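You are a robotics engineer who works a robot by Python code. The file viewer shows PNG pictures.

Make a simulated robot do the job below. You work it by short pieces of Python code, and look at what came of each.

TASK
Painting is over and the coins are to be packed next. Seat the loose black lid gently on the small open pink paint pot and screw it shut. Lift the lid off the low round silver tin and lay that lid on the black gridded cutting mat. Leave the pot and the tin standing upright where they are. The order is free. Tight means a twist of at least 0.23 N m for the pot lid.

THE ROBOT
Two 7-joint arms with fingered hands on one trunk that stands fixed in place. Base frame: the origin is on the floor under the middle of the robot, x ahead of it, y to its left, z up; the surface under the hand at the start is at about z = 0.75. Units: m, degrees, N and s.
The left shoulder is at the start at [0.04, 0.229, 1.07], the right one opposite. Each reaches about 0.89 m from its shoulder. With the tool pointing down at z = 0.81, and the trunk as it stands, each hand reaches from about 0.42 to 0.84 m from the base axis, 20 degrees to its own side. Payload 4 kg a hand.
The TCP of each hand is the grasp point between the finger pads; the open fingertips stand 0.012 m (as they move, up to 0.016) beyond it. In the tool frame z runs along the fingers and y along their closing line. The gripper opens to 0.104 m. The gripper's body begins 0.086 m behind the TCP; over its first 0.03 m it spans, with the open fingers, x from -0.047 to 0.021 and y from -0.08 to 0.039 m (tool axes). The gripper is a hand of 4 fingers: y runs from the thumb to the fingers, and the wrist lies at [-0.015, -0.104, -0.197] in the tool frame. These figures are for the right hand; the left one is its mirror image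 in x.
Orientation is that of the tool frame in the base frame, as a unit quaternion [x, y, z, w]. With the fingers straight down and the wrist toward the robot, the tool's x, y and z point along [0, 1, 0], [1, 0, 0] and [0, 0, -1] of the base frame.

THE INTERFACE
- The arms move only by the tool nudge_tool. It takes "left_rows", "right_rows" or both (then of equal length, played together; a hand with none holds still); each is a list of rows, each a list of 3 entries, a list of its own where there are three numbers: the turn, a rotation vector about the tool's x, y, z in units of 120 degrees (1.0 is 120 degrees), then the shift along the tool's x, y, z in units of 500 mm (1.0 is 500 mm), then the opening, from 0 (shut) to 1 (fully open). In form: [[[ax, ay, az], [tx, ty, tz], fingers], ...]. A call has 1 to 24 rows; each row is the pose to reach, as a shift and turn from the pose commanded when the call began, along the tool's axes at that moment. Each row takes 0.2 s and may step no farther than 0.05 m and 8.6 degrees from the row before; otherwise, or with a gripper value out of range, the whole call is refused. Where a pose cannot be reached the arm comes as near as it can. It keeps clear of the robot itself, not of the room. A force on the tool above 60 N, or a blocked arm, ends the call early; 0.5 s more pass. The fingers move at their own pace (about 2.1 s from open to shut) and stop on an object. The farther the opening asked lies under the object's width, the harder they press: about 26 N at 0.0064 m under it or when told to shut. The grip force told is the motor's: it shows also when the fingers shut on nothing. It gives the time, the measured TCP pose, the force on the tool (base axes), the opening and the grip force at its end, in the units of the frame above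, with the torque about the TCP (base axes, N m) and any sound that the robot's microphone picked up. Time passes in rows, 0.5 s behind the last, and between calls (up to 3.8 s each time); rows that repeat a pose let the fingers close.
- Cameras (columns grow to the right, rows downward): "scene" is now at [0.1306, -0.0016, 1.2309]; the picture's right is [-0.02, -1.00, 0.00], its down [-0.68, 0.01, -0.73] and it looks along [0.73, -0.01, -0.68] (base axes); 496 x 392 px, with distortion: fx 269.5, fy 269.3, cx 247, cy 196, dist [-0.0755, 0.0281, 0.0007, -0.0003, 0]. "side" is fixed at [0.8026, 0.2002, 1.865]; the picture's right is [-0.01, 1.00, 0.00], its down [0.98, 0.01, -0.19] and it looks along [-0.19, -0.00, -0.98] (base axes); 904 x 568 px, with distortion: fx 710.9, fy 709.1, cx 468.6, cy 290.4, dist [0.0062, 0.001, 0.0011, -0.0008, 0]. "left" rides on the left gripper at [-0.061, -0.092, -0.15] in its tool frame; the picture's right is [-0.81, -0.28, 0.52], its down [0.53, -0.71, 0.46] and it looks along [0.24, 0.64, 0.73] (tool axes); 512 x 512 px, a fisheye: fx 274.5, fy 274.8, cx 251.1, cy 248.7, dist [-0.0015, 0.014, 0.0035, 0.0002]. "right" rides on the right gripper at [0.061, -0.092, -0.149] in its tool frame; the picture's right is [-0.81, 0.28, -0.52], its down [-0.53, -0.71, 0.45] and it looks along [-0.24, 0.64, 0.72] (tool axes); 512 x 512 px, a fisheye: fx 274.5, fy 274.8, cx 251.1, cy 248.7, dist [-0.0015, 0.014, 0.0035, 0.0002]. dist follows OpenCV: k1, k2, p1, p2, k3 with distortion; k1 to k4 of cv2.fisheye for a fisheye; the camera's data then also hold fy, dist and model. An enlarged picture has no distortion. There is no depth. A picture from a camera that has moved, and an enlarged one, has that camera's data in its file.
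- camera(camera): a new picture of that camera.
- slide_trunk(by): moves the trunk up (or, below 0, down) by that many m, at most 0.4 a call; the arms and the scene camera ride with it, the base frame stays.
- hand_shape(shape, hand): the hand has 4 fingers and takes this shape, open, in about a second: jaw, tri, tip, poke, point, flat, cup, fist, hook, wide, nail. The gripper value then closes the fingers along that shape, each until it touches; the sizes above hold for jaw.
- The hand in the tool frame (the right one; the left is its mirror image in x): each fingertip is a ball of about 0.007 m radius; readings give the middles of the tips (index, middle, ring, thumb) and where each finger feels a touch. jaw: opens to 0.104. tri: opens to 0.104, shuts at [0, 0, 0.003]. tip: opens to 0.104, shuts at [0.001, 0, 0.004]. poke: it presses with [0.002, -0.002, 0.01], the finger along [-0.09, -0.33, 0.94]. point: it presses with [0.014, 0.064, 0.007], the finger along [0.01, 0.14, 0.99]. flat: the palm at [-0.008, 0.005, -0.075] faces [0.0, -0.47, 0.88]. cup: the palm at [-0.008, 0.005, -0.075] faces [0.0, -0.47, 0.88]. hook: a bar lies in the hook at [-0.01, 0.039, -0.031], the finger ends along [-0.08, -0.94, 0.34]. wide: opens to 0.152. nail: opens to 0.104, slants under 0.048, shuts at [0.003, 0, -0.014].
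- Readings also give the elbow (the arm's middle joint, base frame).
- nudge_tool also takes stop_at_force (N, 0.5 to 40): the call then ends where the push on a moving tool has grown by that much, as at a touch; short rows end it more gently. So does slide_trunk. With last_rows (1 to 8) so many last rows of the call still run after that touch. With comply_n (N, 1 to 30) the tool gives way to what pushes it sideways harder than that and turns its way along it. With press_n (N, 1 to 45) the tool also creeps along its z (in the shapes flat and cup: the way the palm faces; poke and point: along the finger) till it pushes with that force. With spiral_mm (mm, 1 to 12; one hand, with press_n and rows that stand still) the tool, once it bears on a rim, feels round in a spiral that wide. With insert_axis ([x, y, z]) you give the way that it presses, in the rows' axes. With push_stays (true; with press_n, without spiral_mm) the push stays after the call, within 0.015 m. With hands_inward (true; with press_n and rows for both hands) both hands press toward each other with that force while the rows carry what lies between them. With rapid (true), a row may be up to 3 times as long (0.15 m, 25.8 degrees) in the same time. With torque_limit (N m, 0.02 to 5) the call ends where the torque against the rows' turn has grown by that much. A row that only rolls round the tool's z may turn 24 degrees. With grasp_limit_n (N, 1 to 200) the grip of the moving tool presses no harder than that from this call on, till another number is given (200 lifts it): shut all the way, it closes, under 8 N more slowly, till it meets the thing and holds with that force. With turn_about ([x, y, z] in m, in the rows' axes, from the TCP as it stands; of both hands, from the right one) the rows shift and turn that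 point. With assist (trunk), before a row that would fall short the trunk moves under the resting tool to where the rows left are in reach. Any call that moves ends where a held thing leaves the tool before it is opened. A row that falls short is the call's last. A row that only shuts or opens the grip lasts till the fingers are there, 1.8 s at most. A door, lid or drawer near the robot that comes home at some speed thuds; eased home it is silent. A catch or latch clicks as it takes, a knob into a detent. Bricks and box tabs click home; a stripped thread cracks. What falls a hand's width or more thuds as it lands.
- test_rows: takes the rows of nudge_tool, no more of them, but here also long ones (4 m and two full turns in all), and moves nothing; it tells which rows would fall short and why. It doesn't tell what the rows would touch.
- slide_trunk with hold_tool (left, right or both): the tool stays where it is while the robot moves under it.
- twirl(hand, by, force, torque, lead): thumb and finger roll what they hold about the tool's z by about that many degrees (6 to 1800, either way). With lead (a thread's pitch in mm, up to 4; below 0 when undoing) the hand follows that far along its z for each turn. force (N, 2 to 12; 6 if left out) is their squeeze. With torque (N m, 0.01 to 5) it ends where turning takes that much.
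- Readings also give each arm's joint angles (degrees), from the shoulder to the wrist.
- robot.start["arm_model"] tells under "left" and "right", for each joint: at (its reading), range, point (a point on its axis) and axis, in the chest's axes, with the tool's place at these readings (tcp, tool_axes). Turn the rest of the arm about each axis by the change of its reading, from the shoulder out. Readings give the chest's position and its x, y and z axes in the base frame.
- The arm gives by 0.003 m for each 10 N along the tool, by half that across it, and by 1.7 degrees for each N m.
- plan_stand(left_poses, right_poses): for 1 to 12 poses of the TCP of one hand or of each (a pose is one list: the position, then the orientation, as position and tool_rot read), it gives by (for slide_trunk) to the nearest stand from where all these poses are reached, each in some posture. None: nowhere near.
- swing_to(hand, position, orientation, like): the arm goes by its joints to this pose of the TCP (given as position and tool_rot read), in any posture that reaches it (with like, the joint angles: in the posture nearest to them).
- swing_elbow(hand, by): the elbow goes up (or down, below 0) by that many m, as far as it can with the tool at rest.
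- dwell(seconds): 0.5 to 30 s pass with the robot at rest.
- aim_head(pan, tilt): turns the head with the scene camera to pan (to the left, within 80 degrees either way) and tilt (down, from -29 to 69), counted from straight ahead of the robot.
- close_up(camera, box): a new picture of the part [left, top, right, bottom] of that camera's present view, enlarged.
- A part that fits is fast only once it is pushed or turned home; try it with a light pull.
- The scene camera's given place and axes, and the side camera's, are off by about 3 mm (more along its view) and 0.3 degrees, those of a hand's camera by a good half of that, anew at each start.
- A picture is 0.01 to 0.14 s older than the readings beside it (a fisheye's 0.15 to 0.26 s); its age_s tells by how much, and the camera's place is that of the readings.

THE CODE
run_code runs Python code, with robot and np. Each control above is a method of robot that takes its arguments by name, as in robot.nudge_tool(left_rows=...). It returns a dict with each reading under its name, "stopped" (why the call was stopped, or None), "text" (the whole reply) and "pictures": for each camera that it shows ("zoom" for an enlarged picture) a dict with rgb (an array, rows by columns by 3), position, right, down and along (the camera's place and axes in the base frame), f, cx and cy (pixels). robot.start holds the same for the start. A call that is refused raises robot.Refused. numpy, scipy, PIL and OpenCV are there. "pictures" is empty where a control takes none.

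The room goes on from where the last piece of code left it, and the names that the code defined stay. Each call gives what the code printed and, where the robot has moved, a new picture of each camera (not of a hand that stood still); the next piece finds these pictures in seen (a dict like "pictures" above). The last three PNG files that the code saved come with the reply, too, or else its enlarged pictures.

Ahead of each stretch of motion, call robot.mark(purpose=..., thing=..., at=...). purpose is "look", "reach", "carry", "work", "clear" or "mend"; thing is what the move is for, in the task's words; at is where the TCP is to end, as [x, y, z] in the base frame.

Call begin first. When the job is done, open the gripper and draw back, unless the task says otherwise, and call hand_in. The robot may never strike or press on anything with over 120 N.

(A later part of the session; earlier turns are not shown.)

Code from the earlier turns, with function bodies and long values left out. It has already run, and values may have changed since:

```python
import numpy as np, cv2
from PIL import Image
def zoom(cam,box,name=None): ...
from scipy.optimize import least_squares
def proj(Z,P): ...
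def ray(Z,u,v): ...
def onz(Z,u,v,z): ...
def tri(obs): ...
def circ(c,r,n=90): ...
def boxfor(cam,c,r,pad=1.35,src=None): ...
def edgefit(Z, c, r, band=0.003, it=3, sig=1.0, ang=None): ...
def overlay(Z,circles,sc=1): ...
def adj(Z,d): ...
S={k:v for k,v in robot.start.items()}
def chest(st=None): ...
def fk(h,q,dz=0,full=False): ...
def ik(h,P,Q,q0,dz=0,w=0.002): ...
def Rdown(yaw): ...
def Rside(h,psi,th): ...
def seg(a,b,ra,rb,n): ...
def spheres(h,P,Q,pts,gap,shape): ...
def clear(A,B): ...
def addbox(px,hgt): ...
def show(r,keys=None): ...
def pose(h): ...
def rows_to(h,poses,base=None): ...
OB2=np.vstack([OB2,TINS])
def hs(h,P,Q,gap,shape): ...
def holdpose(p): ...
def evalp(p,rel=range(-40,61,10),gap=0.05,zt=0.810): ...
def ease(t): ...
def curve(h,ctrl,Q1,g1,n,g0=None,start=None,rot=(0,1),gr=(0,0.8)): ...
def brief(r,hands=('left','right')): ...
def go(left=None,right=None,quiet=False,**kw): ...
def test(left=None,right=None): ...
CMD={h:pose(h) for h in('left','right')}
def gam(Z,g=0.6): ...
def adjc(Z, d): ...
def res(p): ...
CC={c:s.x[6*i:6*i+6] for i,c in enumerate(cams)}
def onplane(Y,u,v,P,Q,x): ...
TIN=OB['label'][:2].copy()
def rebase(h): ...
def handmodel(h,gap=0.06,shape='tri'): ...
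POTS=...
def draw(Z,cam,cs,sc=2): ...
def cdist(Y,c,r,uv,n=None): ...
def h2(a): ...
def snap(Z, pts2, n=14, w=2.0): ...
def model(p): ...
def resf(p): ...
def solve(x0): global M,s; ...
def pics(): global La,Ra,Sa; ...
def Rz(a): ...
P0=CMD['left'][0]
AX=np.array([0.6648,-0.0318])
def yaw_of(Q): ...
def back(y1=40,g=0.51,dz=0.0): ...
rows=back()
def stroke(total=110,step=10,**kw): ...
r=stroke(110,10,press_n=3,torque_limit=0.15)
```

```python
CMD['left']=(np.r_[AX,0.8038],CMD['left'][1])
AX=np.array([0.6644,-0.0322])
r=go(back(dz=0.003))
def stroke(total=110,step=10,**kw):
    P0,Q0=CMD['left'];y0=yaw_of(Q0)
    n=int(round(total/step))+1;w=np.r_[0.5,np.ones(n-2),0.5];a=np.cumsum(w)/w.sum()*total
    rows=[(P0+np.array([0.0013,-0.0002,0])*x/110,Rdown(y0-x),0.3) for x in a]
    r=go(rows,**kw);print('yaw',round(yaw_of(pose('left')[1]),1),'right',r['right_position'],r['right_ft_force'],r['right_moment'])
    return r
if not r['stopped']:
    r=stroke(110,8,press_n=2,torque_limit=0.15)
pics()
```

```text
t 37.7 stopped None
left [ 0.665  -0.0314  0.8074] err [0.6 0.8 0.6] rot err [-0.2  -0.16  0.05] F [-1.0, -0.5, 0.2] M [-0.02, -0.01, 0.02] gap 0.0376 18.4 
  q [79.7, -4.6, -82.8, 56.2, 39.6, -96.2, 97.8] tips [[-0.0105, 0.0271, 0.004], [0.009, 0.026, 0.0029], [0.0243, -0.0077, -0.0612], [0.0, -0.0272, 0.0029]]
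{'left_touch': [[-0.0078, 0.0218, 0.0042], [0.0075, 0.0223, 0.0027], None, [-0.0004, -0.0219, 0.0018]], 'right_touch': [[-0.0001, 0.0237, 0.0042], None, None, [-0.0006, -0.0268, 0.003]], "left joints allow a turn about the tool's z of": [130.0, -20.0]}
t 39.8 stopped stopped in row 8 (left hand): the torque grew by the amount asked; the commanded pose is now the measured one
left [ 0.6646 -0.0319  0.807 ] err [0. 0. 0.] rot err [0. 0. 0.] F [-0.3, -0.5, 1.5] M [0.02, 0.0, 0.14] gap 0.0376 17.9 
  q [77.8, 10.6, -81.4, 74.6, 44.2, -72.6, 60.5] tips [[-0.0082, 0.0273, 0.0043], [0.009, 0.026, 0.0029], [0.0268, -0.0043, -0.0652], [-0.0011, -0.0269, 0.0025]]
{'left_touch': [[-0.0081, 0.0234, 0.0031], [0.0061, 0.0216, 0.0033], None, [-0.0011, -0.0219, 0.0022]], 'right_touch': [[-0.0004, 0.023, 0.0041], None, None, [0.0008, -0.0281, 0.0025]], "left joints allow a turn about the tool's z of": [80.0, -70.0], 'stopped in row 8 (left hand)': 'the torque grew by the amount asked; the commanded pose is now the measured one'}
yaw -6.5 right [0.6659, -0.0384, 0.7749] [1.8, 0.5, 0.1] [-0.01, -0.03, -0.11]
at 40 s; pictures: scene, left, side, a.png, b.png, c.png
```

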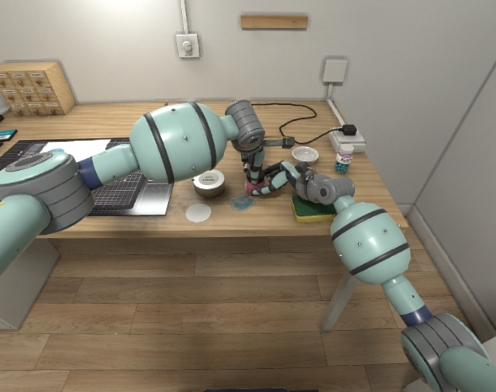

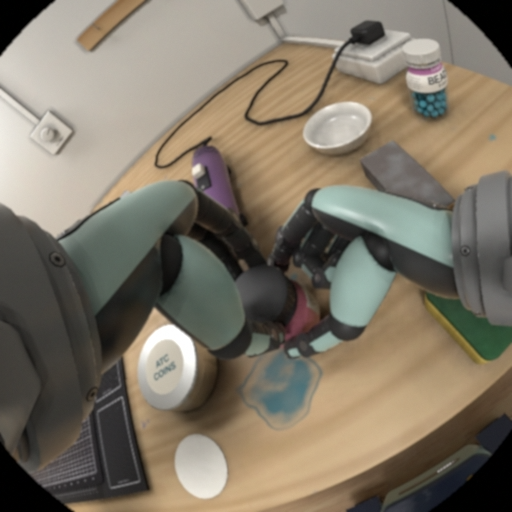

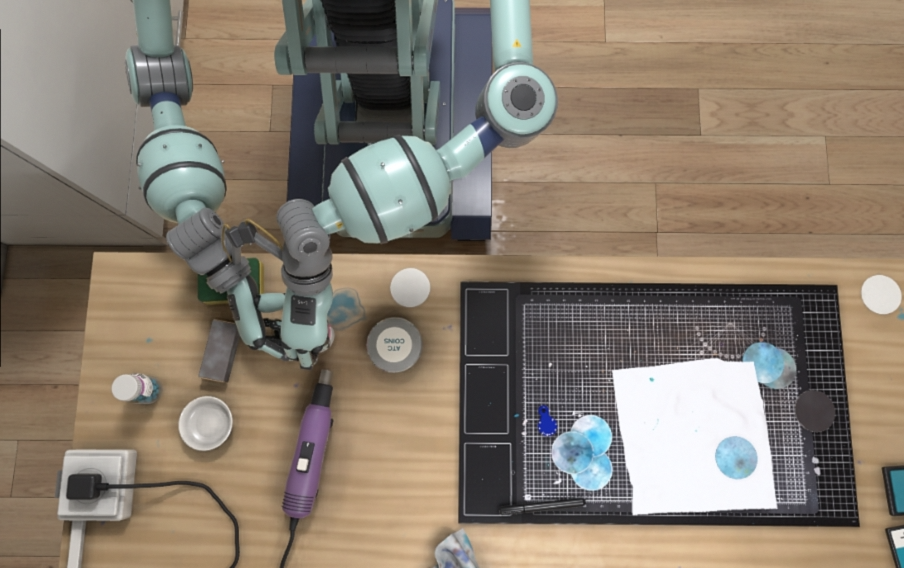

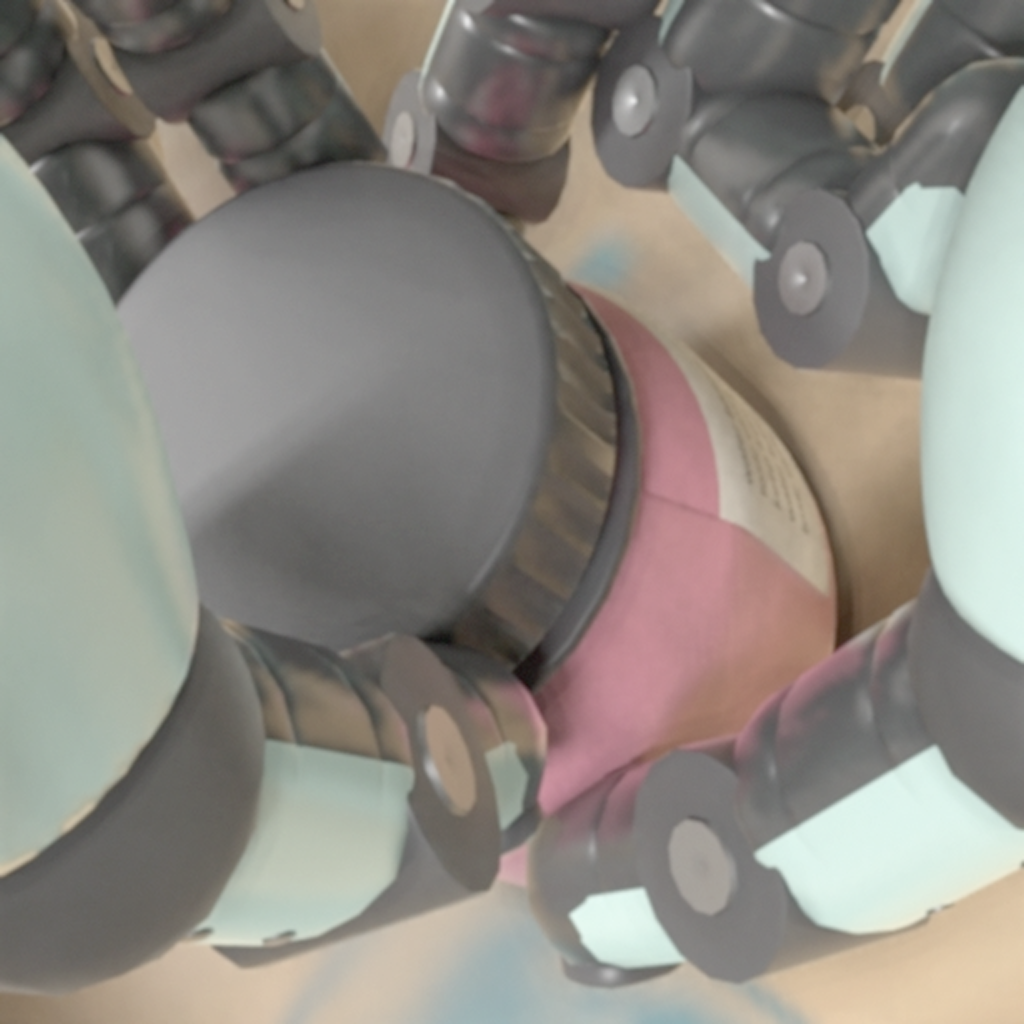

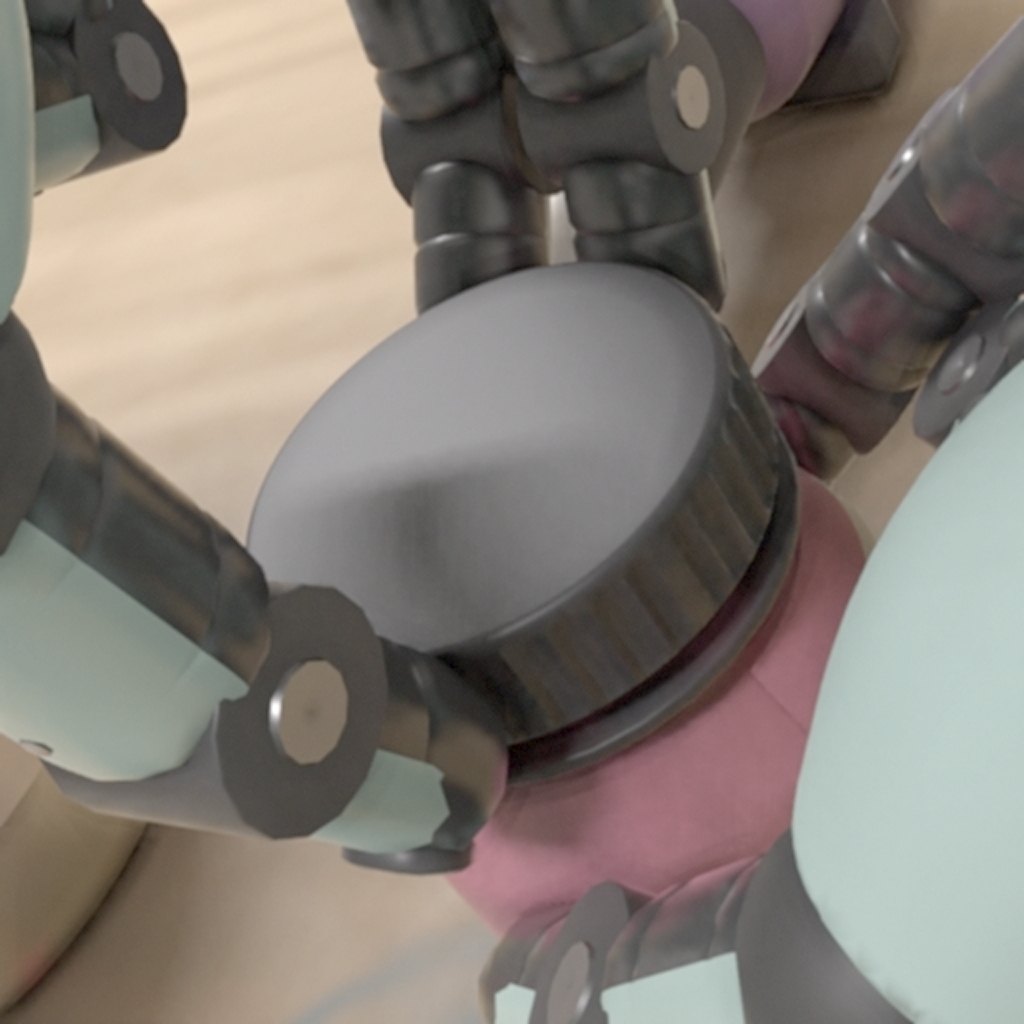

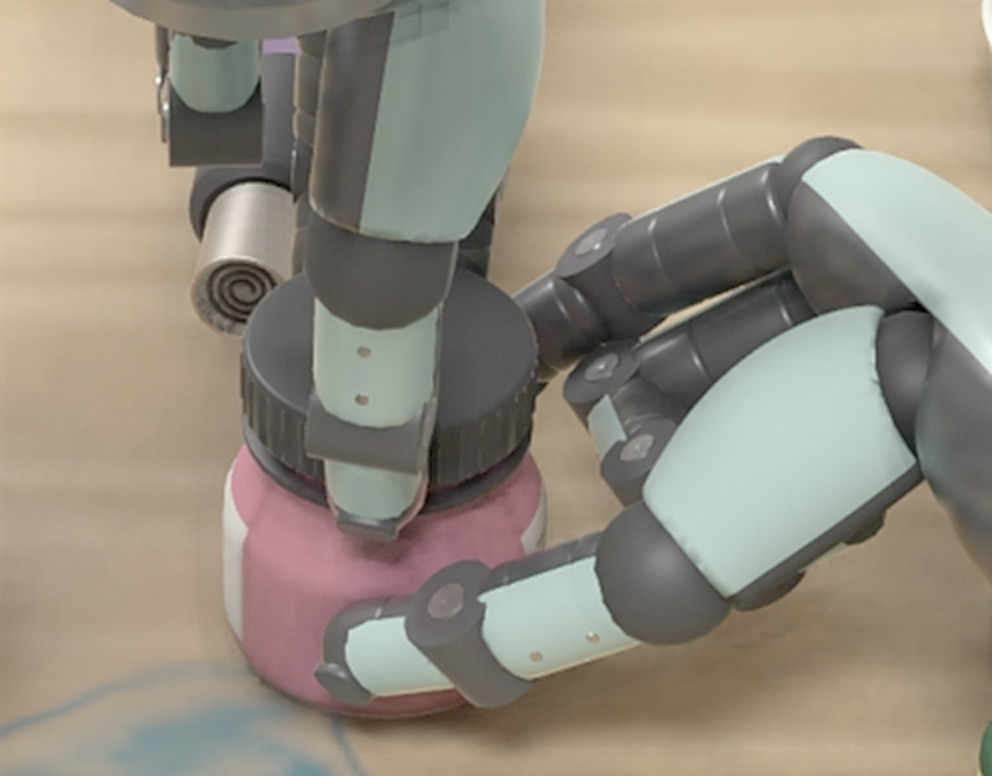

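```python
P0,Q0=CMD['left']
rows=[(P0,Rz(-1.5*(i+1))@Q0,0.3) for i in range(24)]
r=go(rows,torque_limit=0.19);print('yaw',round(yaw_of(pose('left')[1]),1),'right',r['right_position'],r['right_ft_force'],r['right_moment']);print(r['text']);pics()
```

```text
t 42.8 stopped stopped in row 7 (left hand): the torque grew by the amount asked; the commanded pose is now the measured one
left [ 0.6649 -0.0317  0.8073] err [0. 0. 0.] rot err [0. 0. 0.] F [-1.3, -1.4, -0.1] M [0.0, 0.02, 0.3] gap 0.0379 18.3 
  q [77.4, 12.2, -80.6, 75.1, 47.2, -68.1, 51.8] tips [[-0.0082, 0.0273, 0.0043], [0.009, 0.0272, 0.0046], [0.0268, -0.0043, -0.0652], [-0.0005, -0.0271, 0.0034]]
{'left_touch': [[-0.0068, 0.0235, 0.0032], [0.0069, 0.0234, 0.0037], None, [0.0012, -0.022, 0.003]], 'right_touch': [[-0.0006, 0.0232, 0.003], None, None, [0.0008, -0.0281, 0.0041]], "left joints allow a turn about the tool's z of": [70.0, -70.0], 'stopped in row 7 (left hand)': 'the torque grew by the amount asked; the commanded pose is now the measured one'}
yaw -14.5 right [0.6662, -0.0385, 0.7752] [1.1, 1.0, 0.7] [0.0, -0.02, -0.3]
clock: 42.8
left_position: [0.6649, -0.0317, 0.8073]
left_tool_rot: [0.791, 0.612, 0.002, 0.0]
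left_ft_force: [-1.3, -1.4, -0.1]
left_moment: [0.0, 0.02, 0.3]
left_finger_gap: 0.0379
left_finger_force: 18.3
left_shape: tri
left_fingertips: [[-0.0082, 0.0273, 0.0043], [0.009, 0.0272, 0.0046], [0.0268, -0.0043, -0.0652], [-0.0005, -0.0271, 0.0034]]
left_touch: [[-0.0068, 0.0235, 0.0032], [0.0069, 0.0234, 0.0037], -, [0.0012, -0.022, 0.003]]
left_joint angles: [77.4, 12.2, -80.6, 75.1, 47.2, -68.1, 51.8]
left_elbow: [0.3752, 0.2727, 1.001]
right_position: [0.6662, -0.0385, 0.7752]
right_tool_rot: [0.68, 0.556, 0.37, -0.303]
right_ft_force: [1.1, 1.0, 0.7]
right_moment: [0.0, -0.02, -0.3]
right_finger_gap: 0.0399
right_finger_force: 20.5
right_shape: tip
right_fingertips: [[-0.0011, 0.0261, 0.0035], [-0.0095, -0.0019, -0.0579], [-0.0248, -0.0031, -0.0665], [0.0001, -0.0328, 0.0026]]
right_touch: [[-0.0006, 0.0232, 0.003], -, -, [0.0008, -0.0281, 0.0041]]
right_joint angles: [29.9, 13.9, -23.5, 88.0, 40.3, -47.0, 51.9]
right_elbow: [0.2329, -0.3004, 0.7924]
left joints allow a turn about the tool's z of: [70.0, -70.0]
trunk travel left (down, up): [-0.277, 0.23]
chest position: [0.0135, 0.0005, 1.0707]
chest axes: [[0.9999, 0.0, -0.0136], [0.0, 1.0, 0.0], [0.0136, 0.0, 0.9999]]
head pan, tilt: [-1.1, 41.9]
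stopped in row 7 (left hand): the torque grew by the amount asked; the commanded pose is now the measured one
at 43 s; pictures: scene, left, side, a.png, b.png, c.png
```

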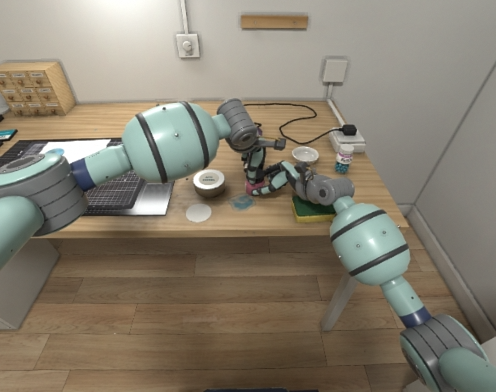

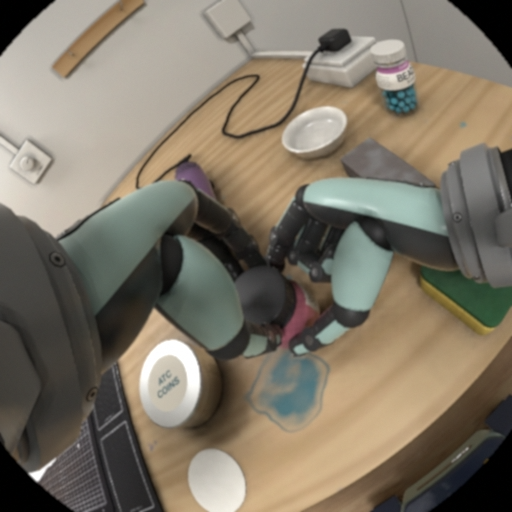

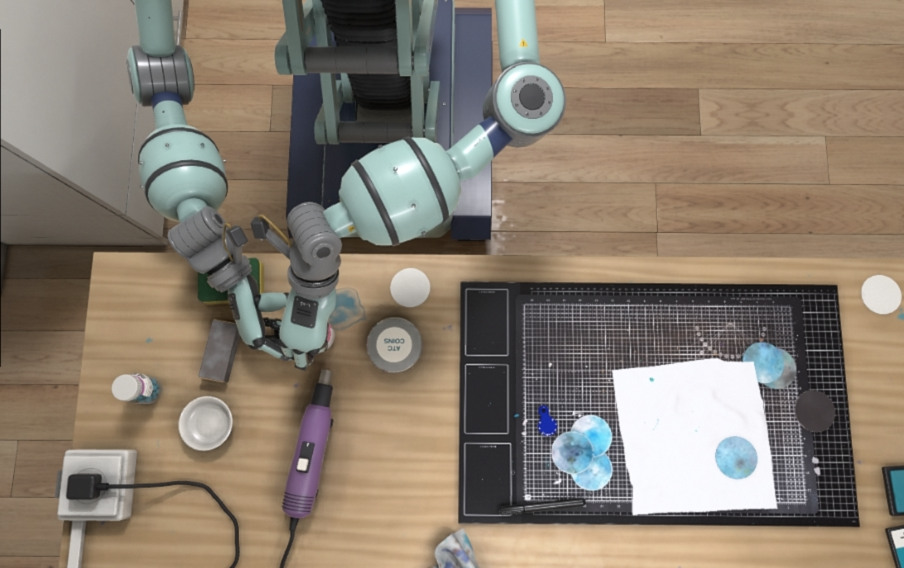

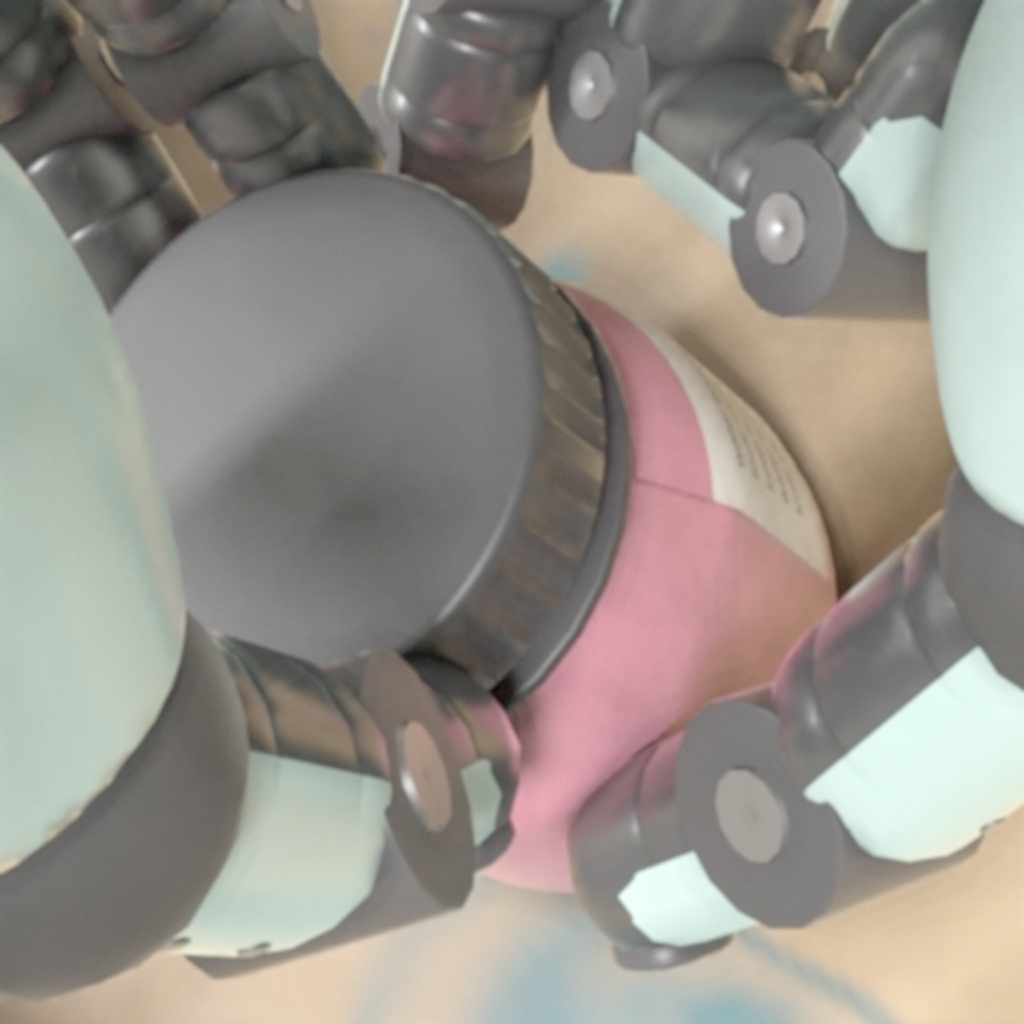

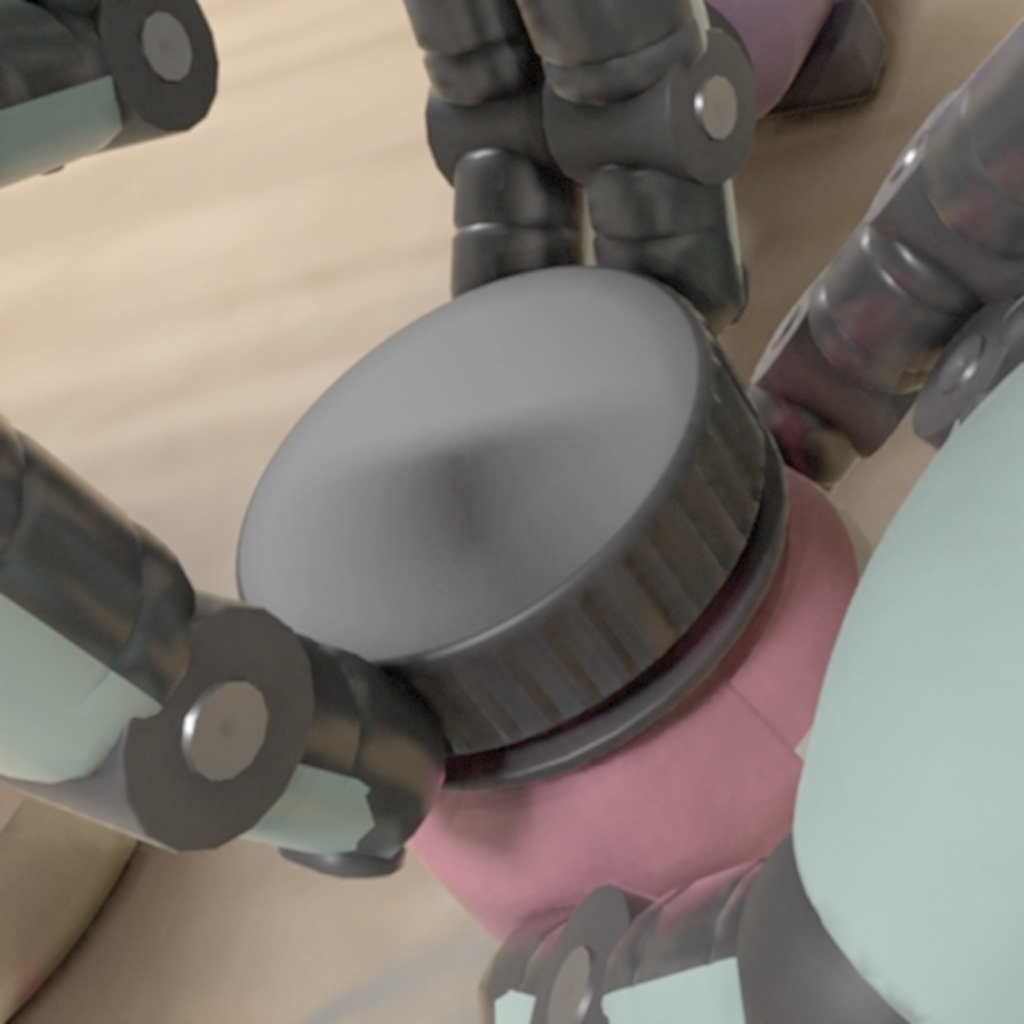

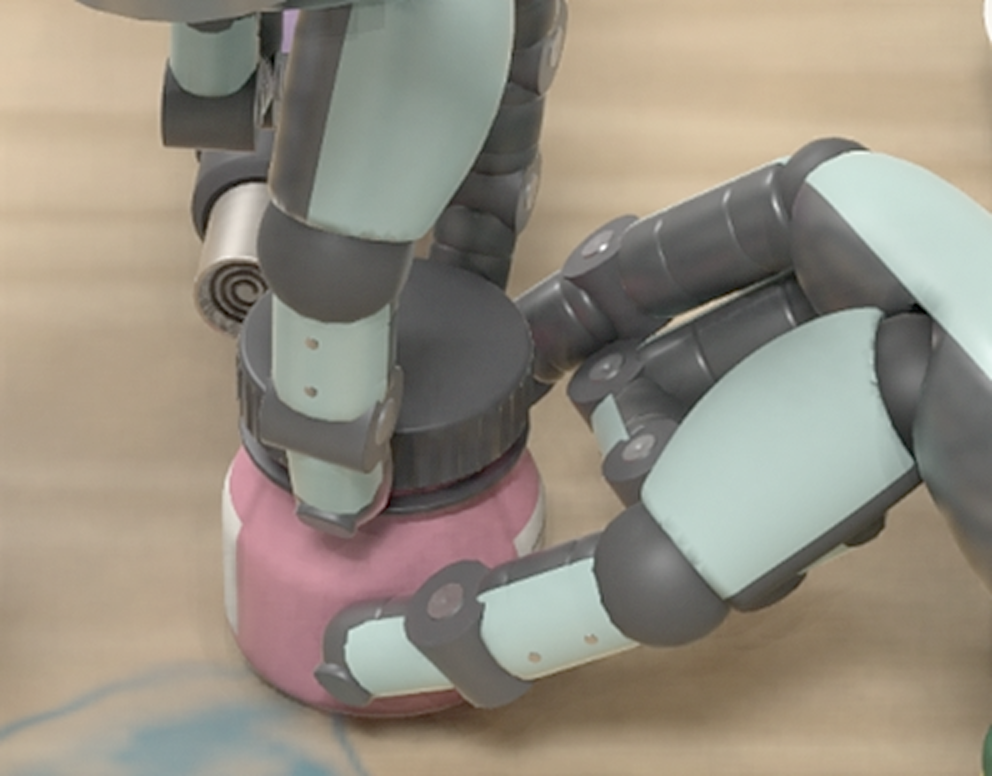

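```python
Zm1=zoom('side',[495,275,675,440],'a.png')
Z0=robot.start['pictures']
Ys_=adjc(Z0['side'],CC['side']);Yc=adjc(Z0['scene'],CC['scene']);Yl=adjc(Z0['left'],CC['left'])
for px in((568,345),(547,405),(613,370),(524,302),(515,293),(460,283),(580,416)): print(px,onz(Ys_,*px,0.755))
I=Z0['scene']['rgb'][125:225,20:200];Image.fromarray(I).resize((1080,600),Image.BICUBIC).save('b.png')
```

```text
(568, 345) [0.6765 0.3591 0.755 ]
(547, 405) [0.7695 0.325  0.755 ]
(613, 370) [0.715  0.4282 0.755 ]
(524, 302) [0.6087 0.2908 0.755 ]
(515, 293) [0.5943 0.2767 0.755 ]
(460, 283) [0.5788 0.1894 0.755 ]
(580, 416) [0.7858 0.3754 0.755 ]
at 43 s; pictures: a.png, b.png
```

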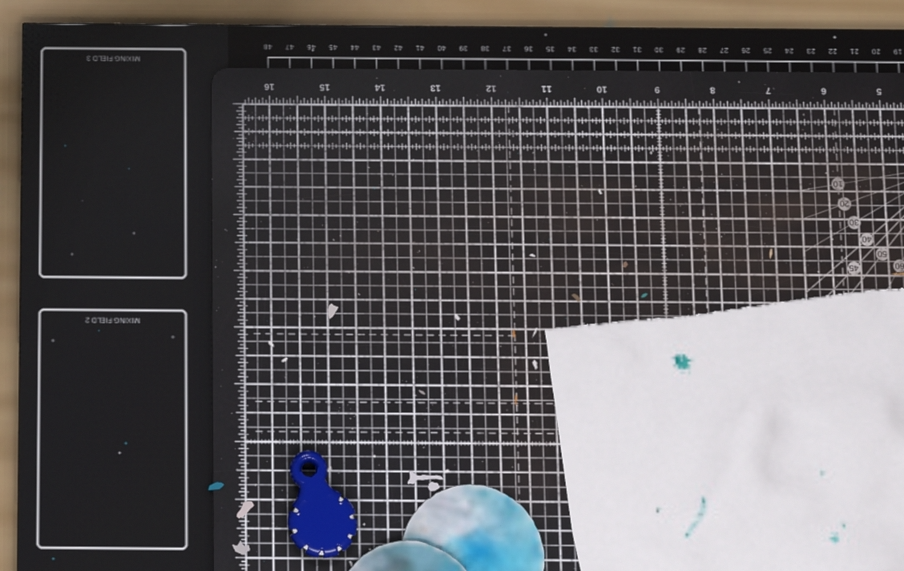

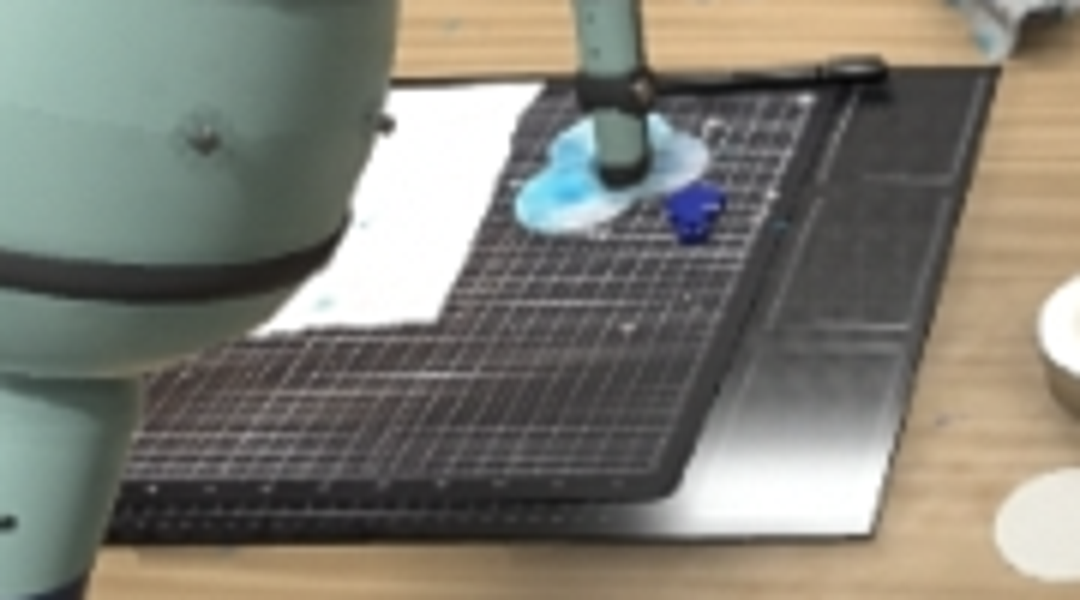

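```python
Ym=adjc(Zm1,CC['side'])
for a,b in(((545,329),(440,320)),((332,312),(627,327)),((243,103),(661,472))):
    print(tri([(Ym,*a),(Yc,(b[0]+.5)/6-.5+20,(b[1]+.5)/6-.5+125)]))
PL,QL=CMD['left'];PR,QR=pose('right');CMD['right']=(PR,QR)
YT=0
TINc=TIN+[0.0,-0.0005]
l0=[(PL,QL,0.54),(PL,QL,0.54)]
Lp=curve('left',[PL+[0,0,0.06],[0.672,0.0,0.86],[*TINc,0.85],[*TINc,0.803]],Rdown(YT),1.0,14,g0=0.54,gr=(0.25,0.8))
Rp=[(PR,QR,0.66)]*4+curve('right',[PR-0.05*QR[:,2],[0.62,-0.16,0.86]],QR,0.8,10,g0=0.66)
for (P1,Q1,g1),(P2,Q2,g2) in list(zip(Lp,Rp)):
    A_=hs('left',P1,Q1,g1*.104,'tri');B=hs('right',P2,Q2,g2*.104,'tip');PS=POTS+[-0.002,-0.001,0.003,0]
    print(np.round(P1,3),round(g1,2),round(clear(A_,B)[0],3),round(clear(A_,np.vstack([OB2,PS]))[0],3),round(clear(B,OB2)[0],3),round(clear(B,PS)[0],3))
test(Lp,Rp)
```

```text
(array([0.7159, 0.425 , 0.7597]), [np.float64(0.0008776408111108918), np.float64(0.0008776408111107392)])
(array([0.7084, 0.3308, 0.7598]), [np.float64(0.0004858064824092254), np.float64(0.0004858064824091713)])
(array([0.6141, 0.2897, 0.7566]), [np.float64(0.0019164806283318355), np.float64(0.0019164806283317253)])
[ 0.665 -0.032  0.81 ] 0.54 0.008 0.005 0.01 0.003
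[ 0.665 -0.031  0.818] 0.54 0.013 0.005 0.01 0.003
[ 0.665 -0.029  0.829] 0.54 0.022 0.012 0.01 0.003
[ 0.666 -0.024  0.84 ] 0.57 0.033 0.022 0.01 0.003
[ 0.668 -0.015  0.848] 0.63 0.046 0.031 0.011 0.005
[ 0.67  -0.001  0.852] 0.69 0.06 0.039 0.014 0.012
[0.672 0.018 0.852] 0.75 0.077 0.048 0.018 0.016
[0.675 0.039 0.848] 0.81 0.101 0.057 0.021 0.026
[0.677 0.059 0.841] 0.87 0.131 0.048 0.024 0.039
[0.679 0.074 0.831] 0.93 0.162 0.039 0.032 0.056
[0.68  0.084 0.821] 0.99 0.174 0.03 0.046 0.077
[0.68  0.088 0.812] 1.0 0.174 0.022 0.056 0.096
[0.681 0.089 0.805] 1.0 0.176 0.017 0.063 0.109
[0.681 0.089 0.803] 1.0 0.176 0.016 0.065 0.114
every row is in reach
at 43 s; pictures: scene, side
```

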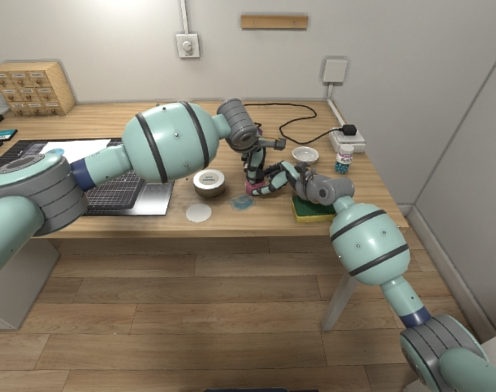

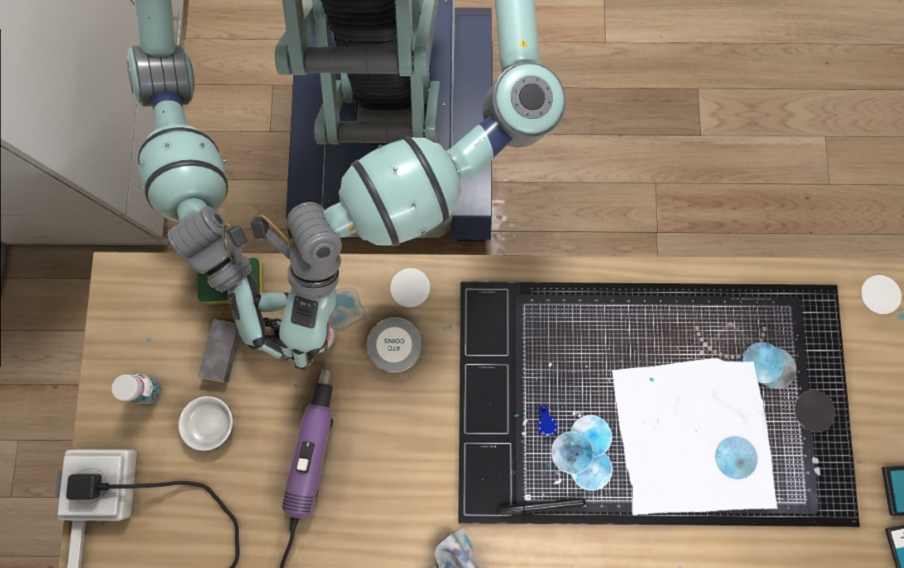

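```python
robot.mark(purpose='clear',thing='pink paint pot',at=[0.62,-0.16,0.86])
r=go([(PL,QL,0.54),(PL,QL,0.54)],[(PR,QR,0.3),(PR,QR,0.6)])
if not r['stopped']:
    Rp=curve('right',[PR-0.05*QR[:,2],[0.62,-0.16,0.86]],QR,0.8,14,g0=0.62,gr=(0,0.5))
    robot.mark(purpose='reach',thing='lid of the silver tin',at=[*map(float,TINc),0.781])
    r=go(Lp,Rp)
La=zoom('left',[190,200,390,400]);Ra=zoom('right',[130,200,290,360]);Sa=zoom('scene',[180,150,280,215])
for Z,n in((La,'a'),(Ra,'b'),(Sa,'c')): Image.fromarray(cv2.resize(gam(Z,0.8)['rgb'],None,fx=2,fy=2,interpolation=cv2.INTER_CUBIC)).save(n+'.png')
```

```text
t 45.5 stopped None
left [ 0.665  -0.0316  0.8072] err [ 0.1  0.1 -0.1] rot err [ 0.    0.   -0.57] F [0.4, 0.3, 0.0] M [0.04, 0.03, -0.01] gap 0.0568 0.1 
  q [77.4, 12.3, -80.6, 75.1, 47.5, -67.8, 51.2] tips [[-0.0101, 0.035, 0.0038], [0.0083, 0.0345, 0.0046], [0.0255, -0.0076, -0.0561], [-0.0005, -0.0358, 0.0035]]
right [ 0.6655 -0.0381  0.7741] err [-0.7  0.4 -1.1] rot err [-0.1   0.1   0.69] F [-0.3, -0.2, 0.7] M [-0.01, 0.02, 0.01] gap 0.0632 0.0 
  q [30.3, 14.1, -23.7, 87.6, 41.4, -47.0, 51.1] tips [[0.0007, 0.0385, 0.0043], [-0.0093, -0.0053, -0.0481], [-0.0252, -0.0069, -0.0566], [-0.0001, -0.0391, 0.003]]
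{'left_mean force': [-0.06, -0.32, 0.02], 'right_mean force': [-0.05, 0.36, 1.13], "left joints allow a turn about the tool's z of": [70.0, -70.0], "right joints allow a turn about the tool's z of": [120.0, -20.0]}
t 48.6 stopped None
left [0.6813 0.0913 0.8024] err [ 0.7  1.8 -0.6] rot err [-0.24 -0.08 -0.81] F [1.2, -0.4, -0.6] M [0.02, 0.01, -0.01] gap 0.1025 0.0 
  q [75.6, 24.9, -78.3, 81.1, 44.9, -71.3, 58.1] tips [[-0.0092, 0.0578, 0.0035], [0.0095, 0.0592, 0.0036], [0.0255, -0.0076, -0.0561], [-0.0006, -0.0594, 0.0021]]
right [ 0.6215 -0.1607  0.8581] err [ 1.5 -0.7 -1.9] rot err [-0.18  0.03  0.65] F [-0.1, -0.8, -0.2] M [0.0, 0.0, -0.01] gap 0.0848 0.0 
  q [27.1, 30.4, -13.1, 104.0, 55.9, -58.3, 52.6] tips [[-0.0001, 0.05, 0.0043], [-0.0089, -0.0041, -0.0471], [-0.0252, -0.0069, -0.0566], [-0.0007, -0.05, 0.0035]]
{"left joints allow a turn about the tool's z of": [90.0, -80.0], "right joints allow a turn about the tool's z of": [170.0, -140.0]}
at 49 s; pictures: scene, right, left, side, a.png, b.png, c.png
```

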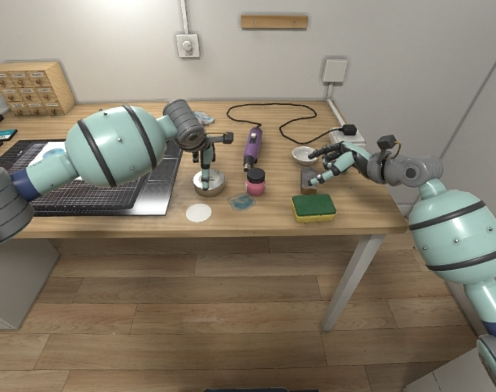

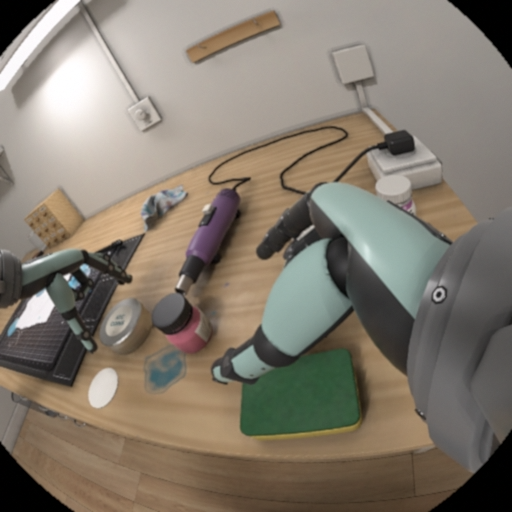

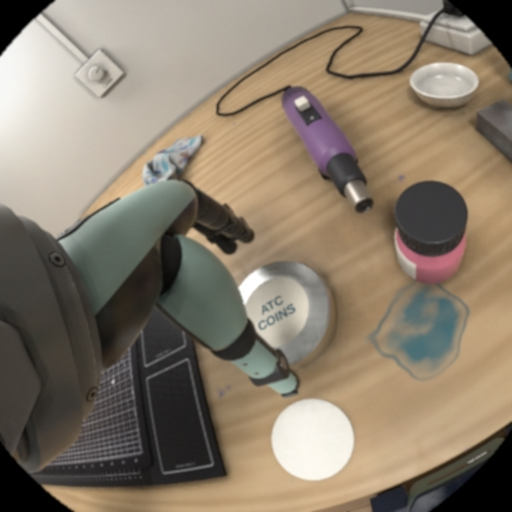

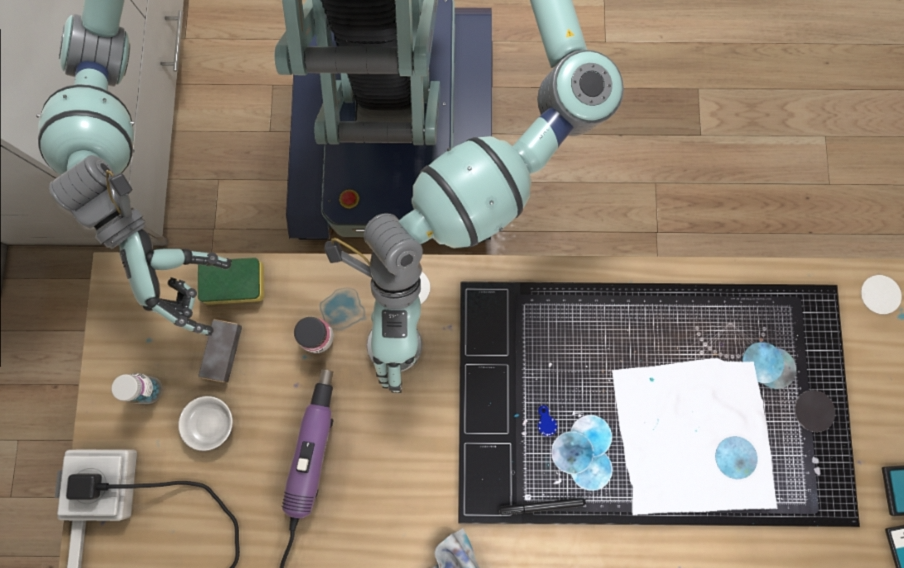

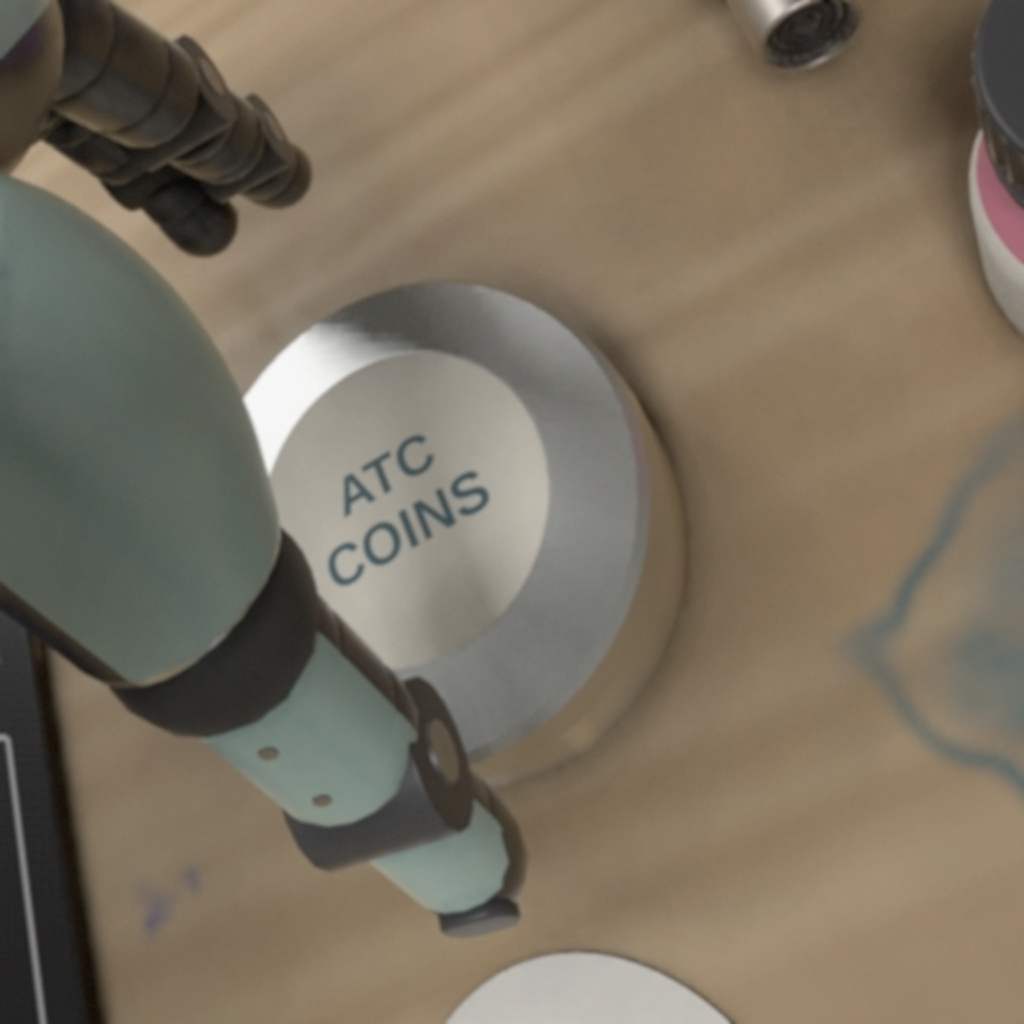

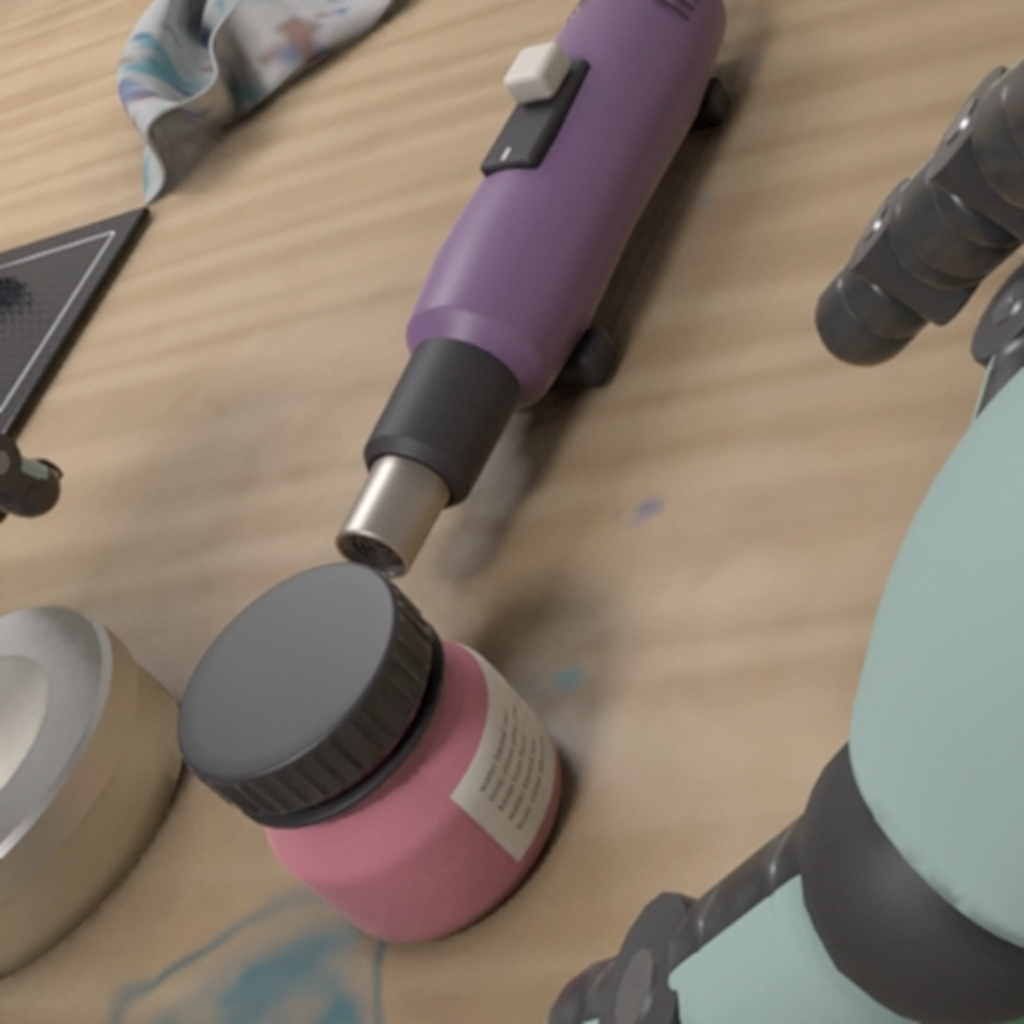

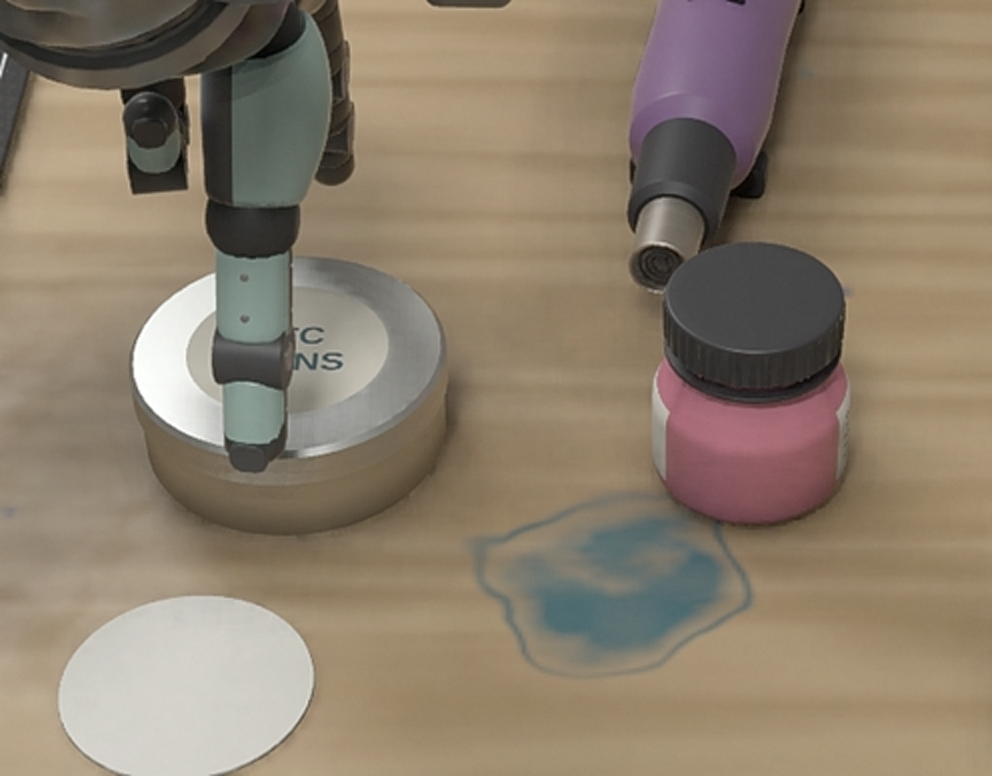

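```python
P,Qm=pose('left');Y=adjc(La,CC['left']);Yc=adjc(Sa,CC['scene'])
lab=snap(La,[(272,470),(320,390),(410,351),(490,375),(545,455),(535,560),(470,640),(400,670)],20)
lab2=snap(Sa,[(298,287),(350,296),(386,330),(375,375),(330,402),(295,410)],12);lab3=snap(Sa,[(213,315),(190,345),(195,378),(220,399)],6)
def f(p): return np.r_[cdist(Y,p[:3],0.0269,lab),cdist(Yc,p[:3],0.0269,np.vstack([lab2,lab3]))]
s1=least_squares(f,[*TIN,0.7815],x_scale=.001);print('both',s1.x,np.std(s1.fun))
s2=least_squares(lambda p:cdist(Y,p,0.0269,lab),[*TIN,0.7815],x_scale=.001);print('left only',s2.x,np.std(s2.fun))
print('cam - tcp (tool)',Qm.T@(La['position']-P))
# fingertips seen in both pictures
print('index',tri([(Y,*h2((281,177))),(Yc,*h2((334,166)))]),'read',np.array(S['left_fingertips'])@Qm.T+P)
print(P,CMD['left'][0])
```

```text
both [0.68   0.0894 0.7825] 0.000454851597557138
left only [0.6814 0.0895 0.7797] 0.00022573876021642745
cam - tcp (tool) [-0.0617 -0.0902 -0.1497]
index (array([0.7417, 0.0808, 0.7977]), [np.float64(8.737255610184001e-05), np.float64(8.737255610188088e-05)]) read [[0.739  0.0813 0.799 ]
 [0.7406 0.0999 0.7988]
 [0.674  0.1171 0.8584]
 [0.6219 0.0915 0.8002]]
[0.6813 0.0913 0.8024] [0.6806 0.0895 0.803 ]
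at 49 s; pictures: none, as the robot has not moved
```

```python
P0,Q0=CMD['left'];Pt=P0+[-0.0008,-0.0016,-0.0222]
rows=curve('left',[P0+[-0.0008,-0.0016,-0.008],Pt],Q0,0.94,6)+[(Pt,Q0,0.68),(Pt,Q0,0.68)]
r=go(rows,grasp_limit_n=9)
def tpics():
    global La,Ra,Sa
    La=zoom('left',[190,180,390,400]);Ra=zoom('right',[70,260,180,380]);Sa=zoom('scene',[180,155,245,205])
    for Z,n in((La,'a'),(Ra,'b'),(Sa,'c')): Image.fromarray(cv2.resize(gam(Z,0.8)['rgb'],None,fx=2,fy=2,interpolation=cv2.INTER_CUBIC)).save(n+'.png')
tpics()
```

```text
t 51.6 stopped None
left [0.6812 0.0898 0.779 ] err [ 1.4  1.9 -1.8] rot err [-0.32 -0.16 -0.81] F [0.4, 0.1, -0.3] M [0.02, 0.01, 0.04] gap 0.0853 8.9 
  q [74.5, 24.7, -80.2, 80.4, 43.8, -69.1, 59.4] tips [[-0.0091, 0.0494, 0.0035], [0.009, 0.0488, 0.004], [0.0245, -0.0072, -0.0618], [-0.0006, -0.0473, 0.004]]
{'left_mean force': [-0.38, 0.18, 0.0], 'left_touch': [[-0.0089, 0.0446, 0.0031], [0.009, 0.0436, 0.0042], None, [0.0002, -0.0429, 0.0013]], 'right_mean force': [0.2, -0.2, -0.12], "left joints allow a turn about the tool's z of": [90.0, -80.0]}
at 52 s; pictures: scene, left, side, a.png, b.png, c.png
```

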